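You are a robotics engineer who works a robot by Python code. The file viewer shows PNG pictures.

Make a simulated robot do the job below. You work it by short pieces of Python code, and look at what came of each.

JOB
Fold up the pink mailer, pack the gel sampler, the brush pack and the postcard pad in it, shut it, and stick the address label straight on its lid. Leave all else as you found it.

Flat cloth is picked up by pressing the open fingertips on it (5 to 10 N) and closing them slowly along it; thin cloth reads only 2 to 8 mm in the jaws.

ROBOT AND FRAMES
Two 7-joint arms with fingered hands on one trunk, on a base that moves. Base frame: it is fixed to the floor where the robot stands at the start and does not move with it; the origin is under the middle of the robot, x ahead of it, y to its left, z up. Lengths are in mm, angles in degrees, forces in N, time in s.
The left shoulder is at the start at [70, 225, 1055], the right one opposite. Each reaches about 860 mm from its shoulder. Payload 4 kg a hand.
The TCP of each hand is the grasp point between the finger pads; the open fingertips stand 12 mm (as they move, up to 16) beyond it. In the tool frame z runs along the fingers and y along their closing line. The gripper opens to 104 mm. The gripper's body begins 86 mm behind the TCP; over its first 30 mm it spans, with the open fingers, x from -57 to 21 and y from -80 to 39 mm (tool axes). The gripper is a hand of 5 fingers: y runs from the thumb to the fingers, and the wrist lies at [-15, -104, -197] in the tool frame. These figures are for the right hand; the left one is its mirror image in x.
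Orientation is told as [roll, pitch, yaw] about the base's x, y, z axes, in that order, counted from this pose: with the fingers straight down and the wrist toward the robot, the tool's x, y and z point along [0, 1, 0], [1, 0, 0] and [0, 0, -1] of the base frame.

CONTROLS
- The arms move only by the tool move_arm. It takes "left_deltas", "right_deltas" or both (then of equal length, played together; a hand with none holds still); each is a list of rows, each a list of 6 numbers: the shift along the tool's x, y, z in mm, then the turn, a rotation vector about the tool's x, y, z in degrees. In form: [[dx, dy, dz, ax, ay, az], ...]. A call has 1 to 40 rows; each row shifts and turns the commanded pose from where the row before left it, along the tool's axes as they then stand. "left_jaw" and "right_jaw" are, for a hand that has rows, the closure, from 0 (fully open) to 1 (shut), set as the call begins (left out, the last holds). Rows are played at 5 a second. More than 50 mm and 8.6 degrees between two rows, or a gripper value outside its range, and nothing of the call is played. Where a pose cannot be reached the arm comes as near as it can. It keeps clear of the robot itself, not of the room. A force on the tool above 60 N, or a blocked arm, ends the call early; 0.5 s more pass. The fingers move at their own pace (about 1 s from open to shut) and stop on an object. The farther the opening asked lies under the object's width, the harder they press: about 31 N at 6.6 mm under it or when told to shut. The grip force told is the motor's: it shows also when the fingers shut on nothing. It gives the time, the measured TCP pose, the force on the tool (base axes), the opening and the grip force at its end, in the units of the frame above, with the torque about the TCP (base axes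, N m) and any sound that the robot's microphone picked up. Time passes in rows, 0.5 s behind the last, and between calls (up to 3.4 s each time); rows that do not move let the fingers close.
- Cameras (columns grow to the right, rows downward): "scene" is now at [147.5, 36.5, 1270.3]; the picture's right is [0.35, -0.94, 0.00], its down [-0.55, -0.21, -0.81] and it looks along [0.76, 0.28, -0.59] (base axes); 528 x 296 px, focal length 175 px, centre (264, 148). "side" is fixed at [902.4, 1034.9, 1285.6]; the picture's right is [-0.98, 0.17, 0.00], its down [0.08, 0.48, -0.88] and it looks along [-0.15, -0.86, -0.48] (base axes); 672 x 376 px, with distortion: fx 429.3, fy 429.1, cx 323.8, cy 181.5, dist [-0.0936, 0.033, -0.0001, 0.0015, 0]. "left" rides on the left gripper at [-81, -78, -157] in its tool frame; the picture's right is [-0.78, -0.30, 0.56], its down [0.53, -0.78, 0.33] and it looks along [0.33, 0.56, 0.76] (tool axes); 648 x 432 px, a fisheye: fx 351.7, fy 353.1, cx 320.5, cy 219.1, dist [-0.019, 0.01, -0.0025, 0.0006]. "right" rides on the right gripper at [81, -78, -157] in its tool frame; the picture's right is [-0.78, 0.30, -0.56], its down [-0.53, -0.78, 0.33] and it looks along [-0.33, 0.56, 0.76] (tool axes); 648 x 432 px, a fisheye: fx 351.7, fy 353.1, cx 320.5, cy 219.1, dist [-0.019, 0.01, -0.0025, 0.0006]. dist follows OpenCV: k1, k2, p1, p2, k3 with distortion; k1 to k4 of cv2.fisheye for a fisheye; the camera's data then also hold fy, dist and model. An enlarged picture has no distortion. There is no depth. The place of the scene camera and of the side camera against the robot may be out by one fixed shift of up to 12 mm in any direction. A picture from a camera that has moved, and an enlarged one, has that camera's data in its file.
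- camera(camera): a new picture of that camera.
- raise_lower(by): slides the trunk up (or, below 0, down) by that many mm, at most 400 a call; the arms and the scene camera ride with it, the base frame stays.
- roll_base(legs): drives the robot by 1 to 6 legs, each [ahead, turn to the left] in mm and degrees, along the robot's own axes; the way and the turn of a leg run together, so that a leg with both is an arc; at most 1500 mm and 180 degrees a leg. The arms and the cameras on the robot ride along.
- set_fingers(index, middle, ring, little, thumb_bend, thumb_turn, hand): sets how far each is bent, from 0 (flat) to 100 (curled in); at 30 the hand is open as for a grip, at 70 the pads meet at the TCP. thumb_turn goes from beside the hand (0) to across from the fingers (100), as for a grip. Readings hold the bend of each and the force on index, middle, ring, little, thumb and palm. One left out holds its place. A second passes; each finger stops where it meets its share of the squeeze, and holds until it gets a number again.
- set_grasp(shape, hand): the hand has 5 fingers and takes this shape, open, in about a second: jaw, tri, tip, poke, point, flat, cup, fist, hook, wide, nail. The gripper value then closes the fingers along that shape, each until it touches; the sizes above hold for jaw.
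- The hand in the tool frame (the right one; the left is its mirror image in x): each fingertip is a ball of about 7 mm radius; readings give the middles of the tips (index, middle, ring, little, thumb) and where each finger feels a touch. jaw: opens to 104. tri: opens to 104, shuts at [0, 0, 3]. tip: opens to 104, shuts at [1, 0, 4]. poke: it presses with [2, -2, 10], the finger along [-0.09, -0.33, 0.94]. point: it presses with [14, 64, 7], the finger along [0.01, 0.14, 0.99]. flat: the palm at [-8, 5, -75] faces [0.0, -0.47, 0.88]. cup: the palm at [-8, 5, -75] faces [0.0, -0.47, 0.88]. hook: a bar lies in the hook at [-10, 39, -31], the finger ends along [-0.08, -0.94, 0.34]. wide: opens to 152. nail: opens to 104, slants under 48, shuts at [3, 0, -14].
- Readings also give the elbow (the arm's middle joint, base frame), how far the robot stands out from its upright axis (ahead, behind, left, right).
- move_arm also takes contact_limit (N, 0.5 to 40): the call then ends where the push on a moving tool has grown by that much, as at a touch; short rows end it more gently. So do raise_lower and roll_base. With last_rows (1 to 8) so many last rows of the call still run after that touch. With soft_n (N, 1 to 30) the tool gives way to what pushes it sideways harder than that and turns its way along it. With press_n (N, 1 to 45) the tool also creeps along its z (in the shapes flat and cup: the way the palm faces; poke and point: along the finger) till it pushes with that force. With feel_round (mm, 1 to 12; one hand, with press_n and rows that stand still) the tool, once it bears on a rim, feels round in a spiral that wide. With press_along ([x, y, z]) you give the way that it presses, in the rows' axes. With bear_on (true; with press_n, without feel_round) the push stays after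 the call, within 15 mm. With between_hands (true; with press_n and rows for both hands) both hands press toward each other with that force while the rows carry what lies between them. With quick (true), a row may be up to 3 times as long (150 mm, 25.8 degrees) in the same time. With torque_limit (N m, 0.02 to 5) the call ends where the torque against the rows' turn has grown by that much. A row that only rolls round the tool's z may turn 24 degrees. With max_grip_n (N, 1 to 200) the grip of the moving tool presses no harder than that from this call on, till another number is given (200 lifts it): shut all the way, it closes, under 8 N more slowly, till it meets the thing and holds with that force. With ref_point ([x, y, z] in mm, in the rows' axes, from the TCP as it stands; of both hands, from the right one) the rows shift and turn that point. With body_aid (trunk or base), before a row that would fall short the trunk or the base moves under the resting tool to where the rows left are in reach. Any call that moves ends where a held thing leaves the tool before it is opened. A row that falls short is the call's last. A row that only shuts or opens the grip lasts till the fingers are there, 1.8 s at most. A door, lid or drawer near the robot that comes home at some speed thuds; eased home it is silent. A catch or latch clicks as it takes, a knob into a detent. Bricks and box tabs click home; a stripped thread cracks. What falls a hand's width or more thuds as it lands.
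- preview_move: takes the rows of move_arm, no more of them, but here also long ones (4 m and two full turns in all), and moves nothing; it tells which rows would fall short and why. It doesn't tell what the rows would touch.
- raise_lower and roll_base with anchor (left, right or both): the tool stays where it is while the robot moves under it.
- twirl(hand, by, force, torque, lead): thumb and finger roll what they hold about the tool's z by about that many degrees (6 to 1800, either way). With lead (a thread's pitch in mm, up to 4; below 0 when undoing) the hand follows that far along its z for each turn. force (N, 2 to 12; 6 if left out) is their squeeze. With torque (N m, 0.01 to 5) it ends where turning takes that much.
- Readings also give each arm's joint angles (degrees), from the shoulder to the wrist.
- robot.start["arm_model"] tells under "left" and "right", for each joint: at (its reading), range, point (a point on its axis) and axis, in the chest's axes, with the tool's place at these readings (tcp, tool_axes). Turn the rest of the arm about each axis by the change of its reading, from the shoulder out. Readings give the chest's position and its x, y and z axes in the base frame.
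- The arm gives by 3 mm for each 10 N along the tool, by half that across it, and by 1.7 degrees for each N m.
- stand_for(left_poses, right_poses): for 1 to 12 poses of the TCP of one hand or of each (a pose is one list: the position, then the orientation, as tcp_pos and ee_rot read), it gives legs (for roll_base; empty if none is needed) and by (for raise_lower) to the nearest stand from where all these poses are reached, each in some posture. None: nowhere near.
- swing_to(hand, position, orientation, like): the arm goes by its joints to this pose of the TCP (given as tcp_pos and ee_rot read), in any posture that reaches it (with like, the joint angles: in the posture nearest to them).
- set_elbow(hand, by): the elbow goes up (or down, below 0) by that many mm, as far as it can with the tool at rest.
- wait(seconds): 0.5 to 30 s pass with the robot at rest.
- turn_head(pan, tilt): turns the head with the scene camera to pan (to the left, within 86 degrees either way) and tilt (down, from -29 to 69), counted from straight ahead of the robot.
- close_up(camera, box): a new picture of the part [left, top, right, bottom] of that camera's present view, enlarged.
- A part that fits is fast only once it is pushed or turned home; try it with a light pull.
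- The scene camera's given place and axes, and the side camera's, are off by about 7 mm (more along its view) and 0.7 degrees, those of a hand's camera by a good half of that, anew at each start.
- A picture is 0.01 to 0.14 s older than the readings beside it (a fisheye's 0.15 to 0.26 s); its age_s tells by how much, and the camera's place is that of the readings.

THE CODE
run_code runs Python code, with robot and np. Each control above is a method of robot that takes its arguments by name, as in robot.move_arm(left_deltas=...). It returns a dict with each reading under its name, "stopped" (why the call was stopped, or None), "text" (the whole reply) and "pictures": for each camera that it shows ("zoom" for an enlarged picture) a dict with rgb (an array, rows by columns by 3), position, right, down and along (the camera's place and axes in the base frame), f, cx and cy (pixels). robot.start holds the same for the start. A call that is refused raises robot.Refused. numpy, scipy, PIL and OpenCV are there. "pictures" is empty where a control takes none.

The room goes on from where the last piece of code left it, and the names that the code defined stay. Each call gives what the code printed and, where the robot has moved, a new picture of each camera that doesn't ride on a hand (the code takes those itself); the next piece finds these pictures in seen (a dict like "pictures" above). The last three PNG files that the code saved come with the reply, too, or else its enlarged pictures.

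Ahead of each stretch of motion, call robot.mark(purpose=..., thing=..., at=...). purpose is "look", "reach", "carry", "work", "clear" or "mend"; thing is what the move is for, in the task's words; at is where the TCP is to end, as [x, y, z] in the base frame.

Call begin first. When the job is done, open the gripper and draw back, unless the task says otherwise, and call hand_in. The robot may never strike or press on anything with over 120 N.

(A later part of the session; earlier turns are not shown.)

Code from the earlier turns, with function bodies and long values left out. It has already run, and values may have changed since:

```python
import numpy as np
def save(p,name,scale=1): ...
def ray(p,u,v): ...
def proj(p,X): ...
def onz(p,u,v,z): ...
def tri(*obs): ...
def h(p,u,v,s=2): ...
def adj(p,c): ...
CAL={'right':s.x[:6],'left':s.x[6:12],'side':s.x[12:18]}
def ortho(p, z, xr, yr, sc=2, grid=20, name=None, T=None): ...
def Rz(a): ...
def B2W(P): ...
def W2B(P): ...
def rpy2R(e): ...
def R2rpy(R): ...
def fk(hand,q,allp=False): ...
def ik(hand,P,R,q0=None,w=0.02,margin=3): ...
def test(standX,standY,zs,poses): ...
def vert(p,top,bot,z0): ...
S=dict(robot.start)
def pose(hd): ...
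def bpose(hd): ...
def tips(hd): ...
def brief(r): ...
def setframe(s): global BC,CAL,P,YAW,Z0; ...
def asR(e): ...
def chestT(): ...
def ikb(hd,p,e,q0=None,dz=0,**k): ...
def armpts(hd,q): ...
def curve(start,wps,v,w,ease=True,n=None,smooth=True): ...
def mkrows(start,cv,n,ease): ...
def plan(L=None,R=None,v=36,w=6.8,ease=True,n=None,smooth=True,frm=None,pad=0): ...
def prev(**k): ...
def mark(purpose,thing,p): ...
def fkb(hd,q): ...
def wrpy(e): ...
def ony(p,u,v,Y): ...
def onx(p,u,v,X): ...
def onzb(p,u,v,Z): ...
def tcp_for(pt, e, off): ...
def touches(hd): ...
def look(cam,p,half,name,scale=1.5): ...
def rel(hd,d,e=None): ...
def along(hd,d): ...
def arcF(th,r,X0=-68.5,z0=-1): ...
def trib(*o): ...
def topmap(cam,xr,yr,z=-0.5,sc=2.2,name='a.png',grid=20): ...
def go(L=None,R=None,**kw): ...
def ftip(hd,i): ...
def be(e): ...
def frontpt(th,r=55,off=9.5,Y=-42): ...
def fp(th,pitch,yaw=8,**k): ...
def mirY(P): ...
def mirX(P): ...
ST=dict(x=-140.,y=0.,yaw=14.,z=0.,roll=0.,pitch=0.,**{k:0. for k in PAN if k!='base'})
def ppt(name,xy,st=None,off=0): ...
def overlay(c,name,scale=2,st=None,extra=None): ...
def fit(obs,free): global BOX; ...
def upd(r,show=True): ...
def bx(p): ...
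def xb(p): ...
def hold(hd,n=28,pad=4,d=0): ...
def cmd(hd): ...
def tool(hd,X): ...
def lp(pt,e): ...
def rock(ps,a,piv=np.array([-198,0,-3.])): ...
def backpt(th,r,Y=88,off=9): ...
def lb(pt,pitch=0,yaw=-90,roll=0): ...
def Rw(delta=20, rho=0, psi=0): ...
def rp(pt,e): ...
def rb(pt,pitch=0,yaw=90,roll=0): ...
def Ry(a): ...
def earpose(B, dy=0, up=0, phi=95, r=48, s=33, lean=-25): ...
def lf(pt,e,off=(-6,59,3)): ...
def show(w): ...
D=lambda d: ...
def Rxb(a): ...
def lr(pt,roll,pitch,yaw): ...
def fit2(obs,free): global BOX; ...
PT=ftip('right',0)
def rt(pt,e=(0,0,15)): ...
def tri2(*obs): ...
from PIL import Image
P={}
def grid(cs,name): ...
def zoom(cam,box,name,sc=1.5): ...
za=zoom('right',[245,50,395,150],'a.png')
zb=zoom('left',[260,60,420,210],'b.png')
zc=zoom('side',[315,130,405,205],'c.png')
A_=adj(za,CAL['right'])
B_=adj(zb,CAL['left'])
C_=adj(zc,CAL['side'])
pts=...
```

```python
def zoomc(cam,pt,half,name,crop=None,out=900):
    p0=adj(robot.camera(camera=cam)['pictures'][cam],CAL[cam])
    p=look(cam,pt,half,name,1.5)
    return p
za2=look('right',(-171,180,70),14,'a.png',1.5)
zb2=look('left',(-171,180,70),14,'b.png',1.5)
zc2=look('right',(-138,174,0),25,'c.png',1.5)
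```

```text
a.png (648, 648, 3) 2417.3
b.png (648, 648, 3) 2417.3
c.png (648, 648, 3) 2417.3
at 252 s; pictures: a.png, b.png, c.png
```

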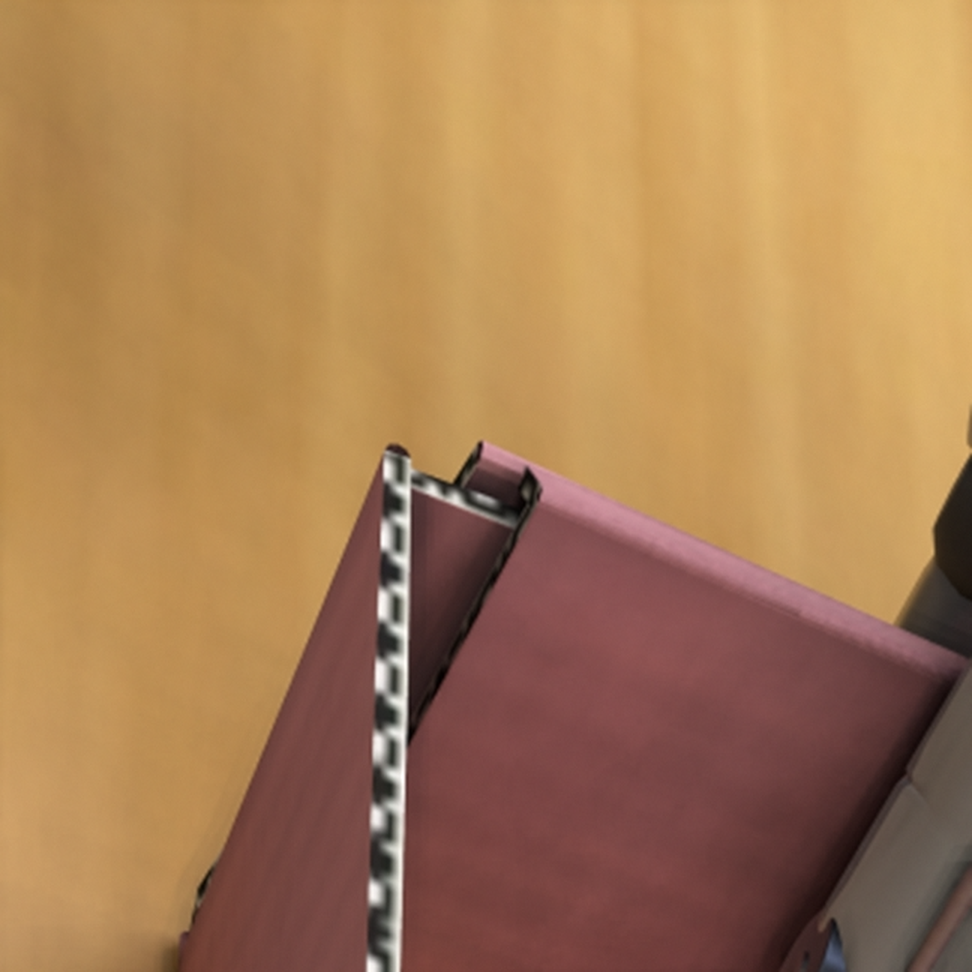

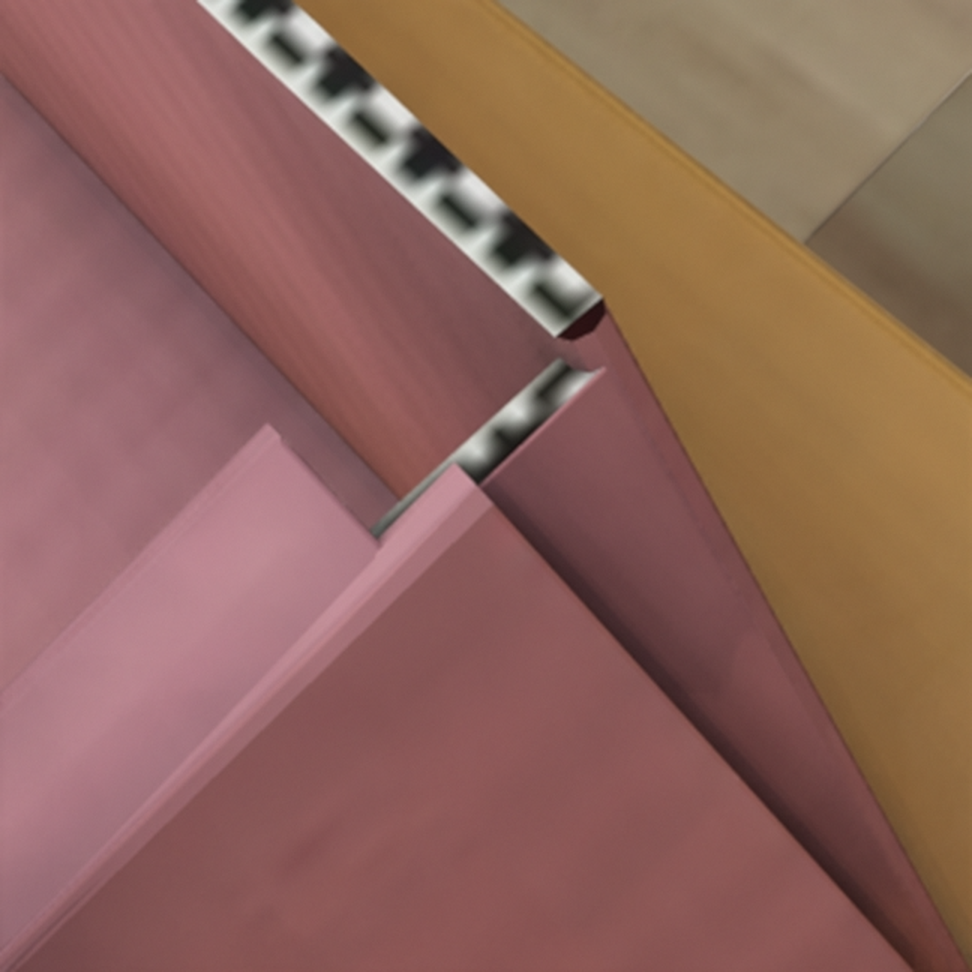

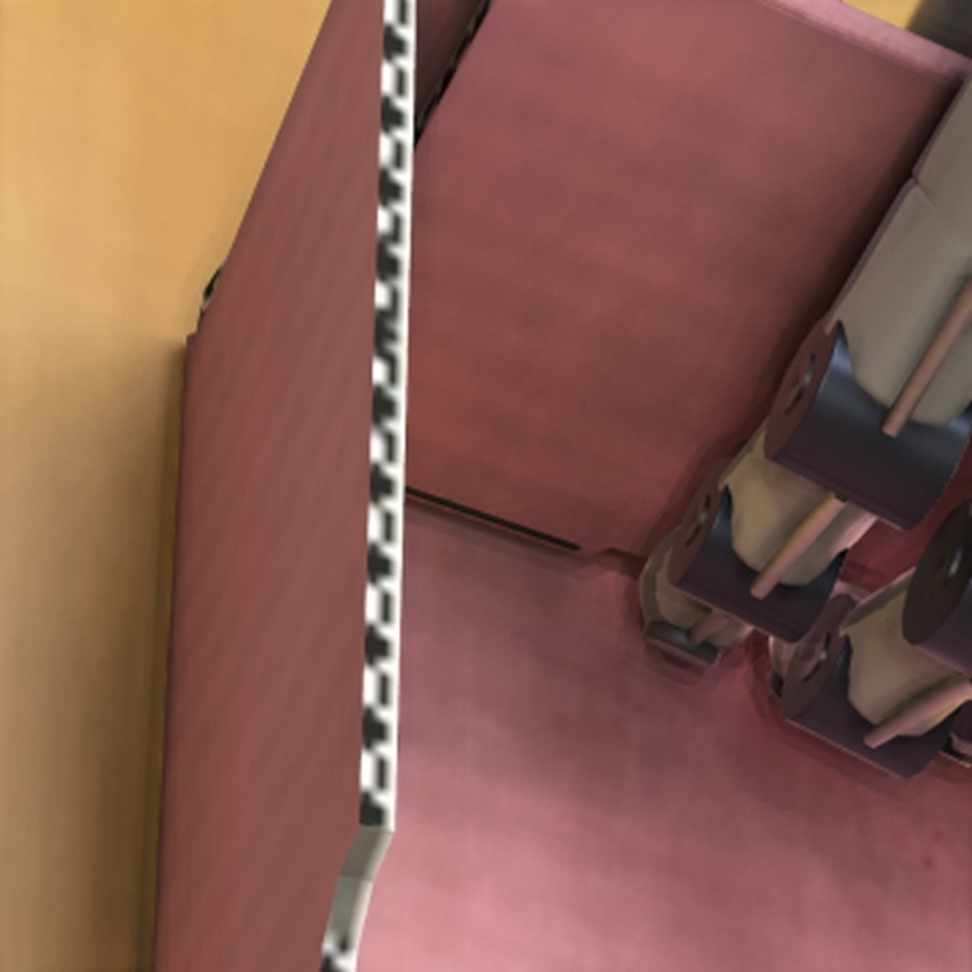

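```python
print(onzb(*h(C_,277,533,1.5),-3), onzb(*h(C_,694,471,1.5),-3), onzb(*h(B_,887,868,1.5),-3))
print('outer top rear',tri2(h(A_,912,548,1.5),h(C_,272,320,1.5)))
print('strip inner rear',tri2(h(A_,915,558,1.5),h(C_,280,300,1.5)))
PR=adj(P['right'],CAL['right']); PL=adj(P['left'],CAL['left'])
print('right wing near edge', onzb(*h(PR,363,460,1.5),0), onzb(*h(PR,363,585,1.5),0), onzb(*h(PR,550,505,1.5),0), onzb(*h(PR,550,570,1.5),0))
print('slot FL inner end',onzb(*h(zc2,580,547,1.5),0))
print('slot right', onzb(*h(PL,372,140,1.5),0), onzb(*h(PL,399,110,1.5),0), onzb(*h(PL,306,216,1.5),0), onzb(*h(PL,329,186,1.5),0))
print(tips('left')); print(tips('right'))
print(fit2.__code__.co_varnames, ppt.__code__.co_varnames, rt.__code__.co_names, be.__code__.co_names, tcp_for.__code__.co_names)
```

```text
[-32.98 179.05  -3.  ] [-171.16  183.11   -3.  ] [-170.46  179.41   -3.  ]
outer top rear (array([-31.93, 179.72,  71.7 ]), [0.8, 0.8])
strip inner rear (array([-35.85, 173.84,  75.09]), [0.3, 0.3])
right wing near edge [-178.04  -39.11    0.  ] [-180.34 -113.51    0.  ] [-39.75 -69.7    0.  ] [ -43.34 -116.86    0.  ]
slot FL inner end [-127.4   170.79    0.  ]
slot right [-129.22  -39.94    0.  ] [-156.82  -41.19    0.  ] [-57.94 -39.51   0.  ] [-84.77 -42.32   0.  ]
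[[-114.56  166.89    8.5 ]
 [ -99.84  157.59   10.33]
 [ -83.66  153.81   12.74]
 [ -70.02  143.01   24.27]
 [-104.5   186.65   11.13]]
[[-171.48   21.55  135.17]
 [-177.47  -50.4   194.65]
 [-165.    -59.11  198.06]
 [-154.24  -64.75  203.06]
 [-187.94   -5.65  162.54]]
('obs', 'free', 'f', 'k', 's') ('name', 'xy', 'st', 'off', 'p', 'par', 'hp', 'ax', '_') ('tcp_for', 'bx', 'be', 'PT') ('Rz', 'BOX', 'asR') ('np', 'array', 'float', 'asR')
at 252 s; pictures: none, as the robot has not moved
```

```python
ST.update(x=-104.7,y=67.8,yaw=-1.4,F=84,B=86,oL=88,sL=50,iL=130); BOX=np.array([ST['x'],ST['y'],ST['yaw']])
e=(0,0,15)
p1=tcp_for((-166,125,118),(0,0,30),PT); p2=tcp_for((-156,171,92),e,PT)
print(p1,p2)
print(ikb('right',p2[0] if isinstance(p2,tuple) else p2,e))
```

```text
[-212.79   81.24  117.9 ] [-212.52  140.84   91.9 ]
(array([  45.5 ,    7.84,  -69.94,  114.8 ,   14.94, -101.48,   62.4 ]), np.float64(0.007602335734746349), np.float64(0.004703584835418839))
at 252 s; pictures: none, as the robot has not moved
```

```python
print([ (j['range']) for j in robot.start['arm_model']['right']['joints']] if 'joints' in robot.start['arm_model']['right'] else robot.start['arm_model']['right'])
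e=(0,0,25)
p1=tcp_for((-166,125,118),(0,0,35),PT); p2=tcp_for((-156,171,92),e,PT)
prev(R=[(p1,(0,0,35)),(p2,e)])
```

```text
{'at': [111.39, 8.93, -78.8, 92.89, -105.14, 99.18, -98.77], 'range': [[-66.0, 170.0], [-23.0, 147.0], [-147.0, 147.0], [2.0, 144.0], [-164.0, 164.0], [-115.0, 115.0], [-172.0, 172.0]], 'point': [[69.8, -155.2, 0.0], [69.8, -225.2, 0.0], [160.9, -240.6, 35.7], [374.8, -257.1, 123.7], [395.7, -162.5, 152.8], [400.8, 43.2, 198.7], [433.9, 43.2, 154.8]], 'axis': [[0.0, -1.0, -0.0002], [0.3648, 0.0002, -0.9311], [0.9198, -0.1554, 0.3603], [-0.3859, -0.1921, 0.9023], [0.0245, 0.9756, 0.2182], [-0.7894, 0.1528, -0.5946], [0.6016, -0.0001, -0.7988]], 'slides': [False, False, False, False, False, False, False], 'tcp': [505.3, 58.2, 1.5], 'tool_axes': [[0.0003, 1.0, 0.0002], [1.0, -0.0003, -0.0002], [-0.0002, 0.0002, -1.0]]}
7 rows: every row is in reach
right fingertips at the last pose, as now bent (base frame): [[625.0, 169.0, 856.0], [579.0, 111.0, 914.0], [585.0, 97.0, 918.0], [591.0, 87.0, 923.0], [595.0, 155.0, 883.0]]
at 252 s; pictures: scene, side
```

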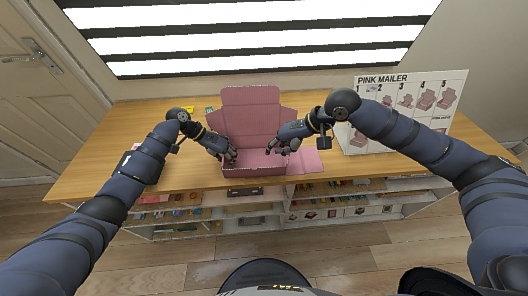

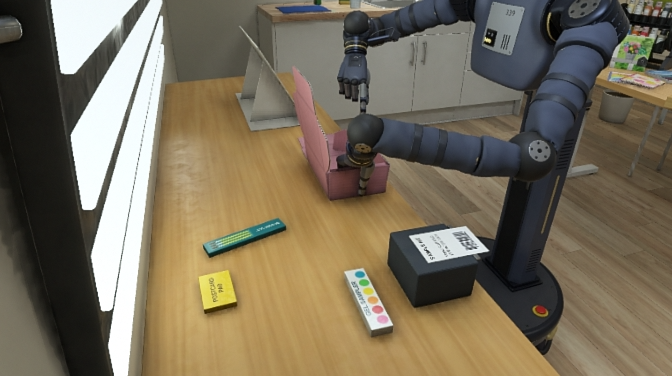

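```python
mark('reach','mailer left roll-over strip',p2)
r=go(R=[(p1,(0,0,35)),(p2,e)])
print(tips('right')[0])
za=look('right',(-156,176,80),30,'a.png',1.5)
zb=look('left',(-156,176,80),30,'b.png',1.5)
```

```text
t 254.9 stopped: None {}
  L [-101.9  194.2   12.3] [  -0.3   -0.1 -101.8] F [0.4 0.1 0. ] w 13.2 ff [0.1, 0.7, 0.1, 0.1, 0.9, 0.1] q [ 42  24 -37  75  77 -89 -73]
  R [-205.9  131.7   91.7] [ 0.3  0.3 25.1] F [-0.  -0.3 -0.3] w 95.8 ff [0.1, 0.0, 0.1, 0.0, 0.0, 0.0] q [ 50  14 -72 116  24 -92  57]
  >> ["right joints allow a turn about the tool's z of: [30.0, -230.0]"]
[-154.84  170.89   92.06]
a.png (648, 648, 3) 2373.8
b.png (648, 648, 3) 1408.2
at 255 s; pictures: scene, side, a.png, b.png
```

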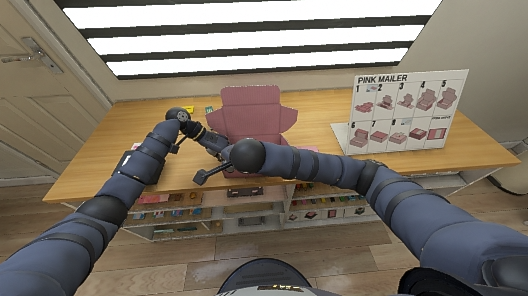

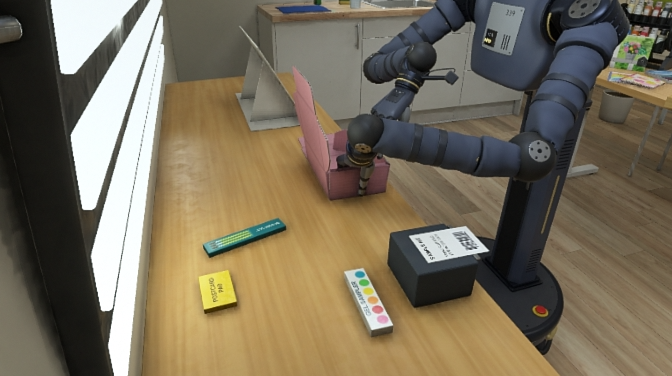

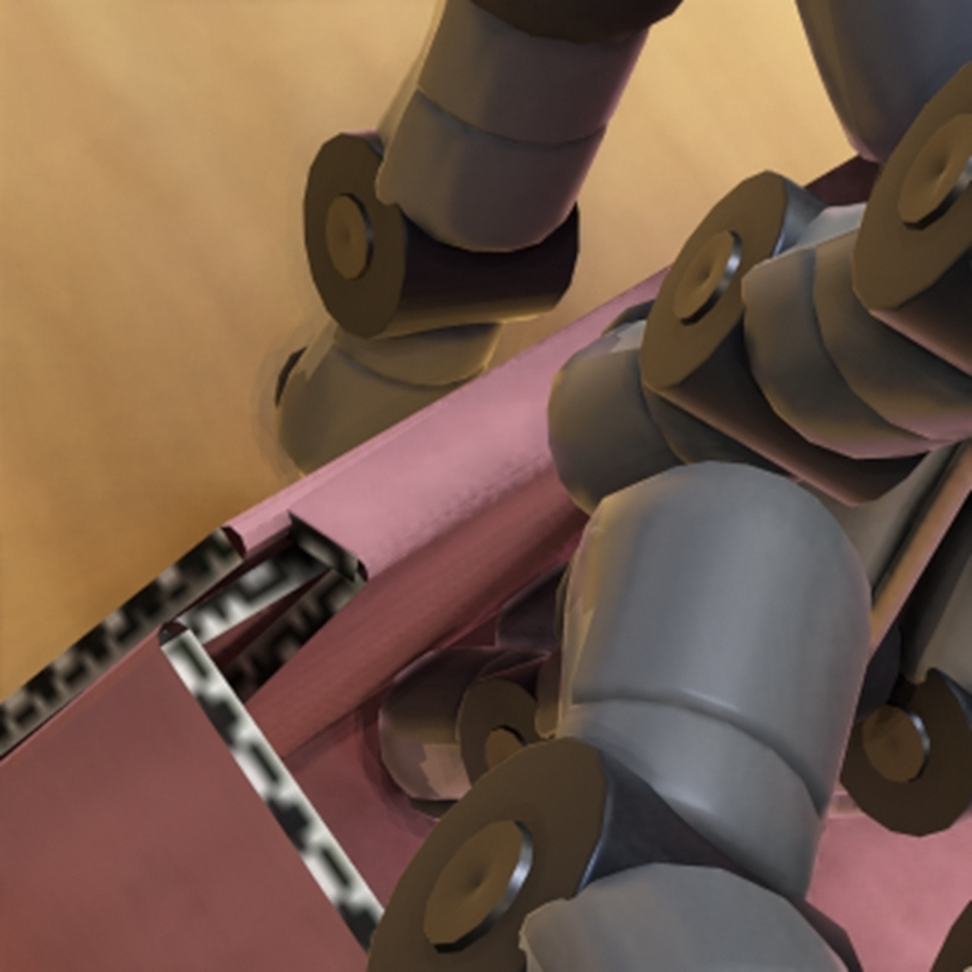

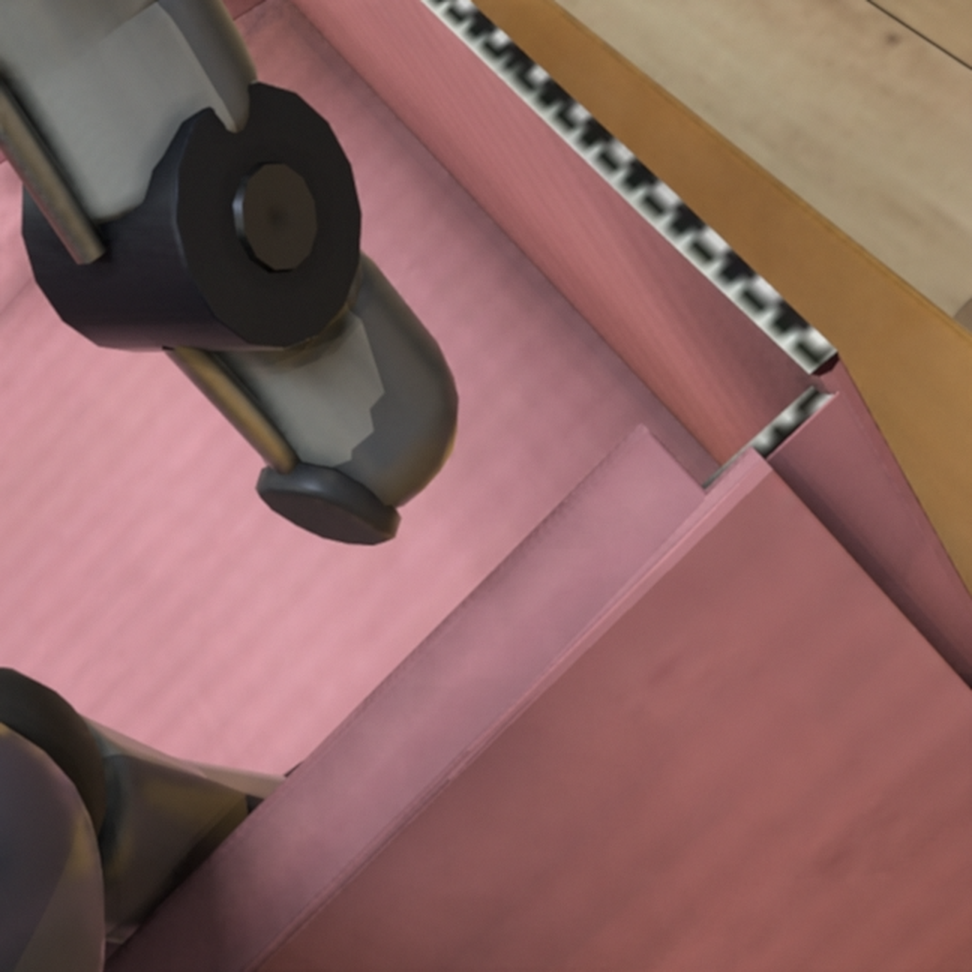

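```python
print('ball',tri2(h(za,648,425,1.5),h(zb,355,410,1.5)))
print('strip inner front',tri2(h(za,364,570,1.5),h(zb,643,425,1.5)))
print('outer top front',tri2(h(za,228,530,1.5),h(zb,762,457,1.5)))
print('front wall top',tri2(h(za,163,640,1.5),h(zb,838,355,1.5)))
print(r['left_fingertips'],r.get('left_touch'),r['left_bend'])
print(W2B(za['position']))
```

```text
ball (array([-154.9 ,  174.  ,   93.19]), [0.7, 0.7])
strip inner front (array([-166.89,  176.9 ,   77.89]), [0.7, 0.7])
outer top front (array([-170.91,  183.64,   74.52]), [0.5, 0.5])
front wall top (array([-178.83,  180.38,   73.06]), [0.7, 0.7])
[[-5.7, 35.7, 3.9], [10.6, 32.4, 2.5], [26.5, 36.0, 0.3], [41.6, 43.4, -12.1], [-1.8, 8.3, 0.9]] [None, [7.9, 26.9, 2.8], None, None, [-0.5, 15.3, 0.9]] [48.0, 51.0, 48.0, 43.0, 33.0, 100.0]
[-305.26  170.63  248.41]
at 255 s; pictures: none, as the robot has not moved
```

```python
p,R_=bpose('right')
mark('work','mailer left roll-over strip',p+np.array([0,1,-11]))
r=go(R=[(p+np.array([0,1.1,-8]),R_)],n=2)
pc,Rc=cmd('right')
r=go(R=[(pc+Rc@np.array([0,-2.5,0]),Rc)],n=4,pad=3,frm={'right':(pc,Rc)},press_n=25,bear_on=True,press_along=[0,0,1])
print(tips('right')[0], r.get('right_touch'))
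za=look('right',(-156,176,76),30,'a.png',1.5)
zb=look('left',(-156,176,76),30,'b.png',1.5)
```

```text
t 255.6 stopped: None {}
  L [-101.8  194.4   12.3] [  -0.3   -0.1 -101.8] F [ 0.2 -0.6  0.6] w 13.2 ff [0.2, 0.8, 0.1, 0.1, 0.9, 0.0] q [ 42  24 -37  75  77 -89 -73]
  R [-206.6  132.6   83.7] [ 0.1  0.3 25.2] F [-0.2 -0.3  0.1] w 95.8 ff [0.0, 0.0, 0.1, 0.0, 0.0, 0.1] q [ 50  14 -72 116  23 -91  57]
  >> ["right joints allow a turn about the tool's z of: [100.0, -230.0]"]
t 257.5 stopped: None {}
  L [-104.2  194.1   14.5] [  -0.1   -0.1 -101.6] F [0.5 1.4 0.5] w 13.9 ff [0.5, 0.1, 0.0, 0.0, 1.6, 0.0] q [ 42  24 -37  75  77 -89 -73]
  R [-208.6  135.    72.3] [ 1.2 -3.4 25.8] F [-5.1 -0.5 20.2] w 0.0 ff [20.8, 0.0, 0.1, 0.0, 0.1, 0.1] q [ 47  16 -74 116  18 -86  58]
  >> ["right joints allow a turn about the tool's z of: [40.0, -220.0]"]
[-154.    177.79   79.36] [[17.3, 74.1, 2.1], None, None, None, None]
a.png (648, 648, 3) 2309.6
b.png (648, 648, 3) 1462.1
at 258 s; pictures: scene, side, a.png, b.png
```

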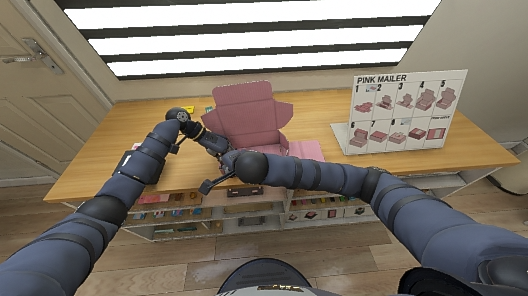

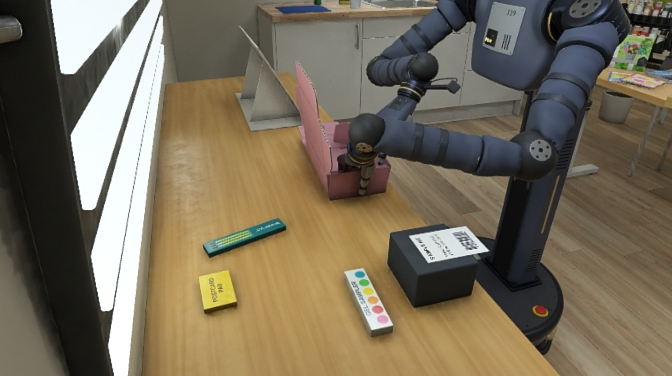

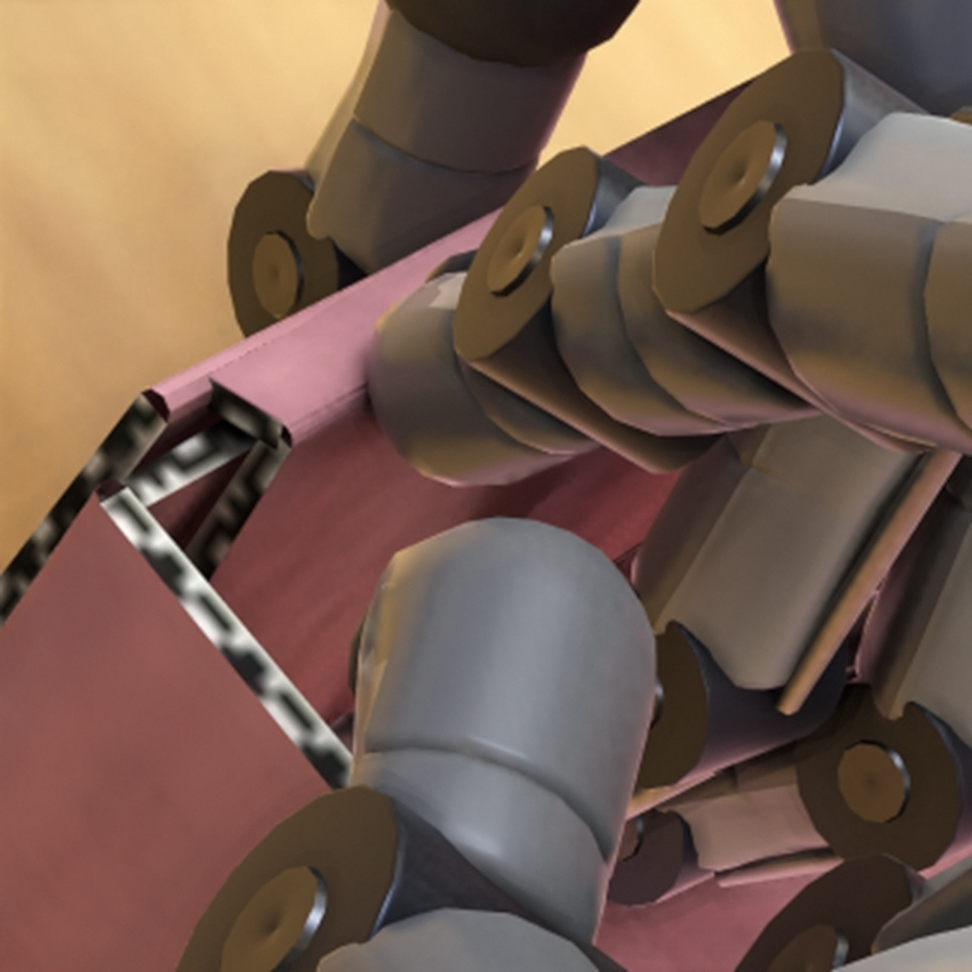

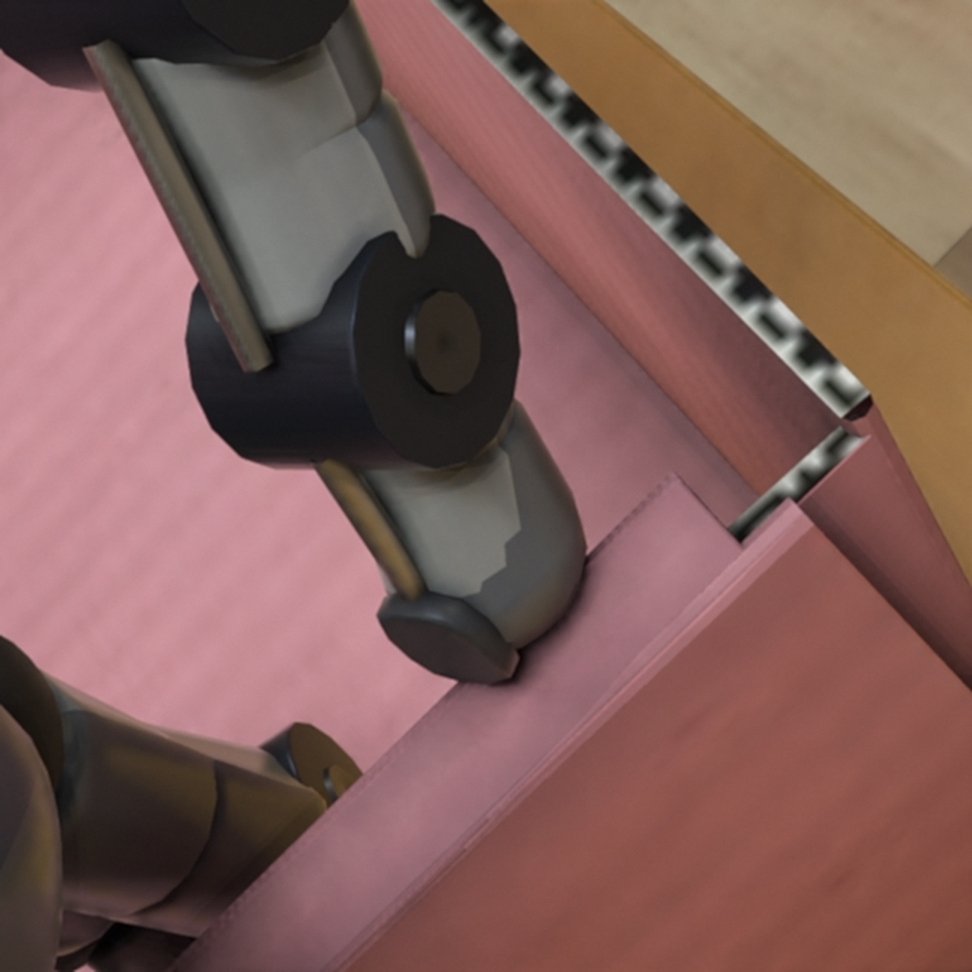

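```python
pc,Rc=cmd('right')
mark('mend','mailer left roll-over strip',pc+np.array([-2,-8,0]))
r=go(R=[(pc+np.array([-2,-8,0]),Rc)],n=4,pad=2,frm={'right':(pc,Rc)},press_n=25,bear_on=True,press_along=[0,0,1])
print(tips('right')[0], r.get('right_touch'), r.get('left_touch'))
za=look('right',(-156,176,76),30,'a.png',1.5)
zb=look('left',(-156,176,76),30,'b.png',1.5)
zc=look('side',(-100,150,40),110,'c.png',1.5)
```

```text
t 259.3 stopped: None {}
  L [-104.1  193.9   14.1] [  -0.3    0.  -101.7] F [-0.8 -0.3 -0.5] w 13.4 ff [0.6, 0.0, 0.0, 0.0, 0.7, 0.0] q [ 42  24 -37  75  77 -89 -73]
  R [-208.8  129.2   71. ] [ 1.3 -4.2 25.3] F [-0.5  2.3 24.2] w 0.0 ff [24.1, 0.1, 0.0, 0.1, 0.1, 0.1] q [ 46  17 -74 118  17 -86  58]
  >> ["right joints allow a turn about the tool's z of: [40.0, -230.0]"]
[-154.92  169.55   77.77] [[16.4, 72.1, 3.4], None, None, None, None] [[-7.4, 30.2, 4.6], None, None, None, [0.7, 15.1, 1.0]]
a.png (648, 648, 3) 2298.6
b.png (648, 648, 3) 1459.1
c.png (378, 672, 3) 1739.4
at 259 s; pictures: scene, side, a.png, b.png, c.png
```

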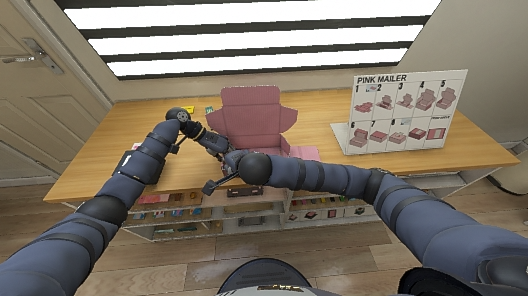

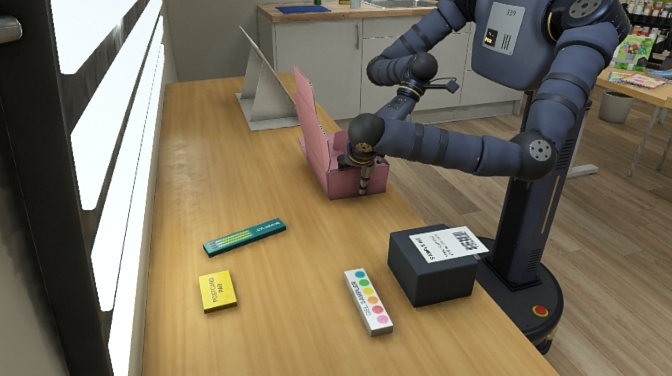

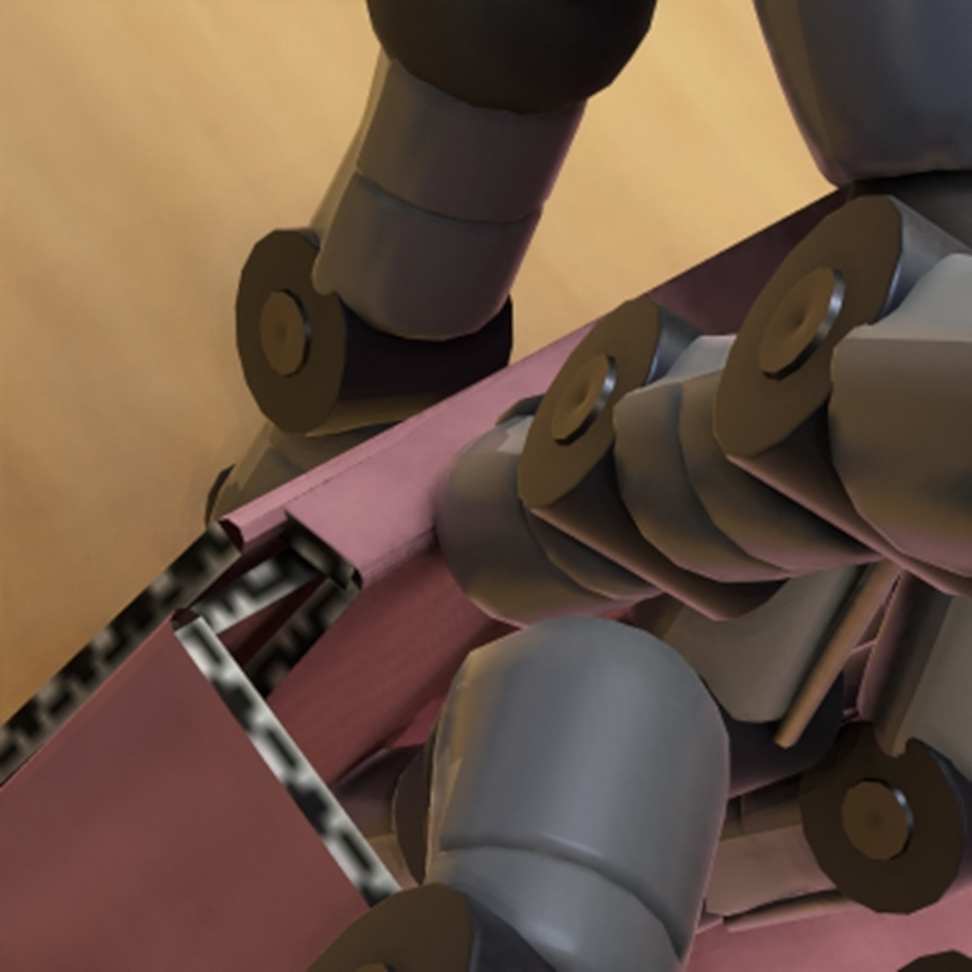

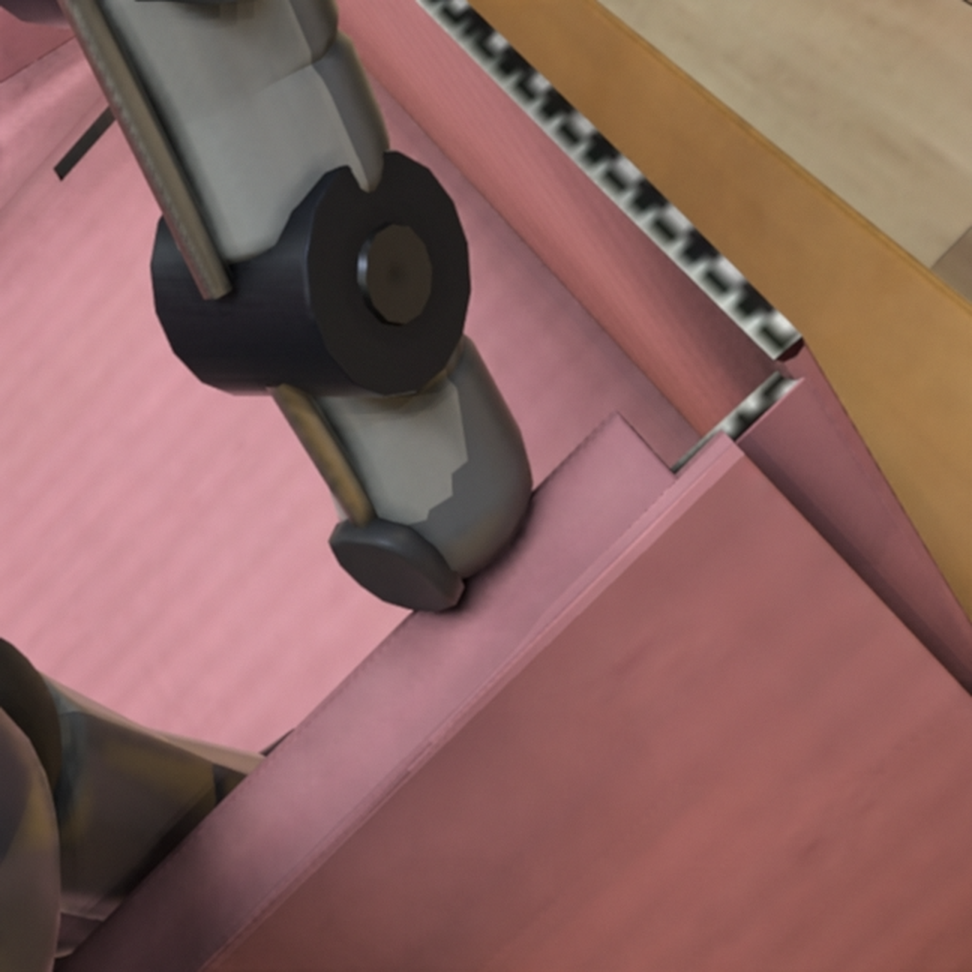

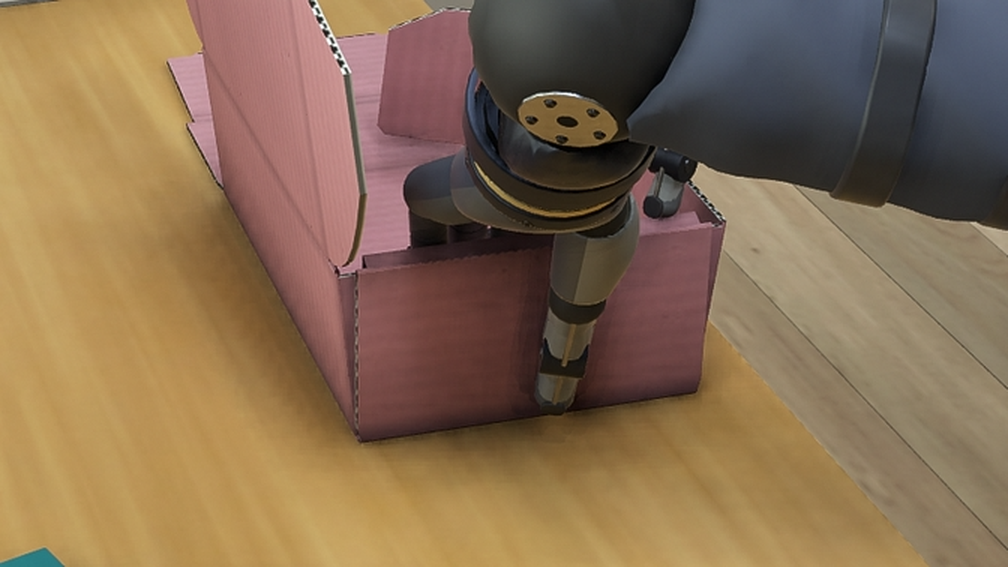

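```python
mark('work','mailer left roll-over tabs',bpose('left')[0])
r=robot.set_fingers(hand='left',index=54,middle=56,ring=54); upd(r); print(r['text'])
za=look('right',(-156,176,76),30,'a.png',1.5)
zb=look('left',(-156,176,76),30,'b.png',1.5)
```

```text
t 260.6 stopped: None {}
  L [-104.6  192.    15.5] [  -0.1   -0.3 -101.8] F [-2.  -4.1  1.6] w 7.6 ff [4.9, 3.8, 0.1, 0.0, 4.1, 0.1] q [ 42  24 -37  75  77 -89 -73]
  R [-207.3  129.9   74. ] [ 1.4 -4.3 25.3] F [ 3.   4.  23.8] w 0.0 ff [24.7, 0.1, 0.0, 0.0, 0.0, 0.0] q [ 46  17 -74 118  17 -86  58]
time: 260.6
left_tcp_pos: [672.4, 197.4, 778.8]
left_ee_rot: [-0.1, -0.3, -94.0]
left_contact_force: [-1.4, -4.3, 1.6]
left_mean force: [-0.83, -3.55, 0.79]
left_wrist_torque: [-0.03, 0.02, 0.0]
left_width: 7.6
left_grasp_force: 6.2
left_shape: fingers
left_bend: [53.0, 56.0, 54.0, 43.0, 32.0, 100.0]
left_finger forces: [4.9, 3.8, 0.1, 0.0, 4.1, 0.1]
left_fingertips: [[-8.1, 27.9, 5.8], [11.5, 23.7, 4.9], [27.0, 27.3, 0.6], [41.6, 43.4, -12.1], [-2.1, 5.8, 0.6]]
left_touch: [[-9.6, 23.3, 5.2], [10.3, 18.3, 5.5], -, -, [-1.4, 11.5, 0.5]]
left_joint angles: [41.8, 24.2, -37.1, 75.2, 77.0, -89.2, -73.0]
left_elbow: [398.8, 385.1, 939.7]
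right_tcp_pos: [579.1, 121.9, 837.3]
right_ee_rot: [1.4, -4.3, 33.1]
right_contact_force: [2.4, 4.4, 23.8]
right_mean force: [1.31, 3.28, 24.24]
right_still pressing with: 25
right_wrist_torque: [1.22, -1.2, 0.13]
right_width: 0.0
right_grasp_force: 0.1
right_shape: point
right_bend: [28.0, 100.0, 100.0, 100.0, 97.0, 87.0]
right_finger forces: [24.7, 0.1, 0.0, 0.0, 0.0, 0.0]
right_fingertips: [[14.2, 64.0, -1.0], [-9.7, -6.2, -58.2], [-24.8, -9.6, -61.9], [-36.8, -10.3, -67.2], [17.8, 30.3, -26.7]]
right_touch: [[15.9, 68.4, 3.8], -, -, -, -]
right_joint angles: [46.4, 17.0, -73.7, 117.6, 17.2, -85.9, 58.3]
right_elbow: [507.4, -257.3, 940.1]
trunk travel left (down, up): [-651.0, 289.0]
robot x, y, heading: [161.7, 2.4, 7.6]
stands out: [621.0, 270.0, 428.0, 369.0]
chest position: [159.8, 3.1, 1156.0]
chest axes: [[0.9915, 0.1301, 0.002], [-0.1301, 0.9915, 0.0002], [-0.002, -0.0005, 1.0]]
head pan, tilt: [-5.0, 49.9]
a.png (648, 648, 3) 2291.3
b.png (648, 648, 3) 1453.3
at 261 s; pictures: scene, side, a.png, b.png
```

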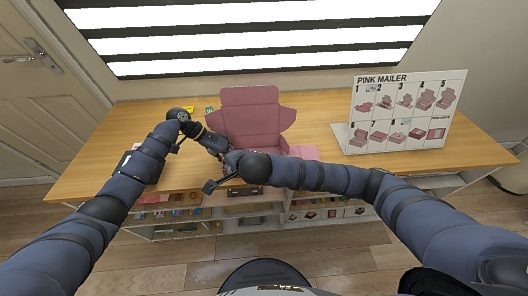

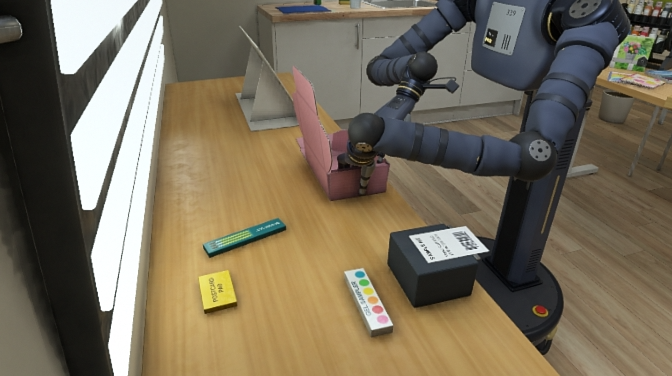

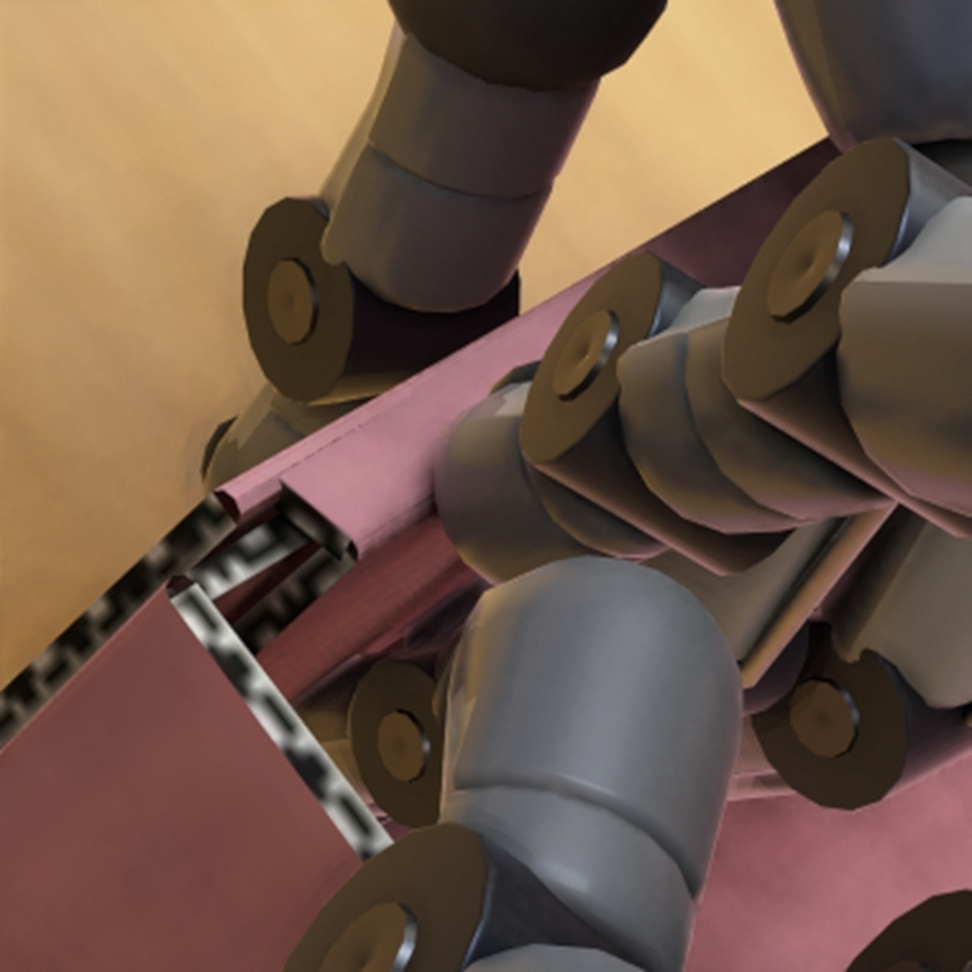

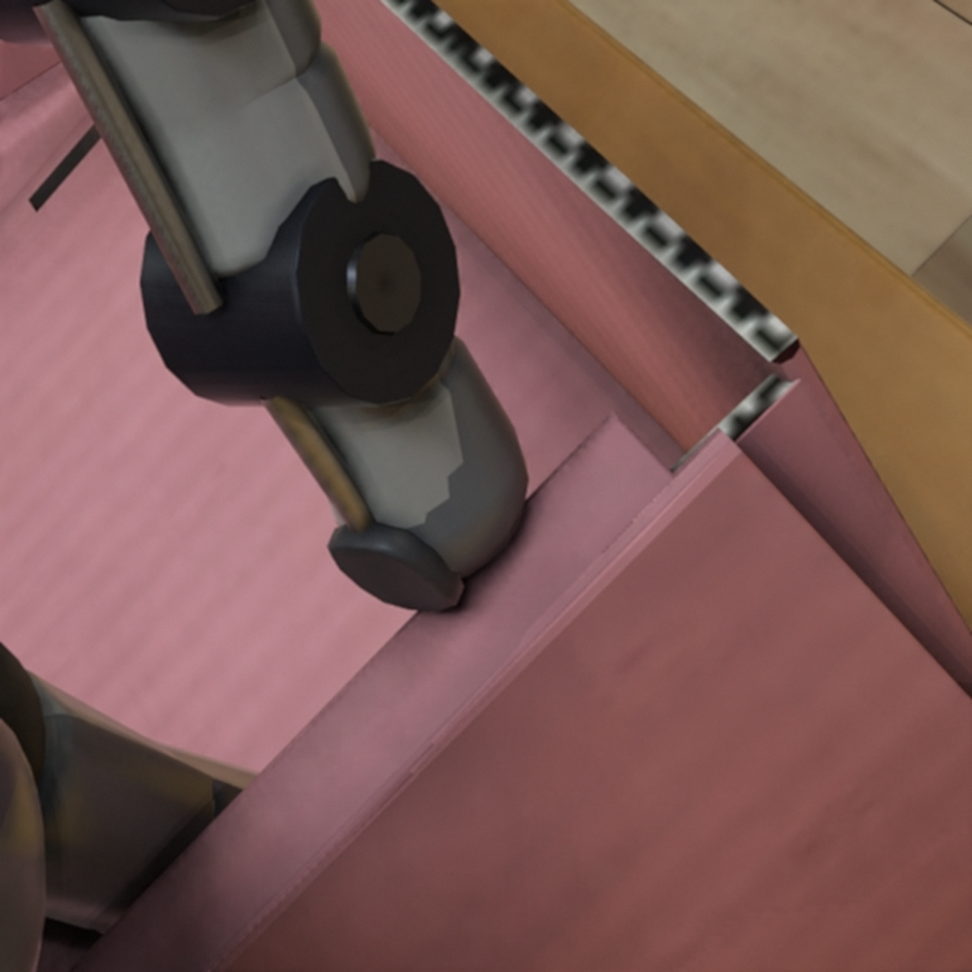

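```python
def gap(r=None):
    T=S.get('left_touch'); p,R_=bpose('left')
    n=Rz(BOX[2])@np.array([0,1.,0])
    ys=[None if t is None else float((p+R_@np.array(t))@n) for t in T[:5]]
    return [None if y is None else round(ys[4]-y,1) for y in ys[:4]] if ys[4] is not None else ys
r=robot.set_fingers(hand='left',index=57,middle=60,ring=60,thumb_bend=35); upd(r); print(r['text'][:700]); print(gap())
za=look('right',(-156,176,76),30,'a.png',1.5)
zb=look('left',(-156,176,76),30,'b.png',1.5)
```

```text
t 261.9 stopped: None {}
  L [-104.6  191.7   14.5] [  -0.2   -0.2 -101.9] F [ 0.3 -6.  -0.4] w 64.8 ff [0.7, 3.8, 1.2, 0.1, 0.0, 0.1] q [ 42  24 -37  75  77 -89 -73]
  R [-207.   130.1   74.3] [ 1.6 -4.4 25.4] F [ 4.   5.3 24.9] w 0.0 ff [24.8, 0.0, 0.1, 0.0, 0.1, 0.0] q [ 46  17 -74 118  17 -86  58]
time: 261.9
left_tcp_pos: [672.5, 197.1, 777.8]
left_ee_rot: [-0.2, -0.2, -94.1]
left_contact_force: [1.1, -5.9, -0.4]
left_mean force: [-0.2, -5.3, -0.07]
left_wrist_torque: [0.02, 0.0, -0.06]
left_width: 64.8
left_grasp_force: 3.1
left_shape: fingers
left_bend: [55.0, 58.0, 61.0, 44.0, 35.0, 100.0]
left_finger forces: [0.7, 3.8, 1.2, 0.1, 0.0, 0.1]
left_fingertips: [[-3.2, 26.7, 2.2], [10.5, 23.0, 3.9], [28.3, 20.2, 0.1], [43.0, 42.3, -12.0], [9.1, -51.8, 2.5]]
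left_touch: [[-5.6, 20.7, 1.5], [10.2, 17.9, 3.9], [27.4, 13.9, -0.6], -, -]
left_joint angles: [41.8, 24.1, -37.2, 75.1, 76.9, -89.1, -73.1]
left_elbow: [398.8, 385.1, 939.7]
right_tcp_pos: [579.4, 122.2, 837.6]
right_ee_rot: [1.6,
[169.77177117482066, 169.6428847227918, 170.4584719949211, None, None]
a.png (648, 648, 3) 2291.3
b.png (648, 648, 3) 1450.4
at 262 s; pictures: scene, side, a.png, b.png
```

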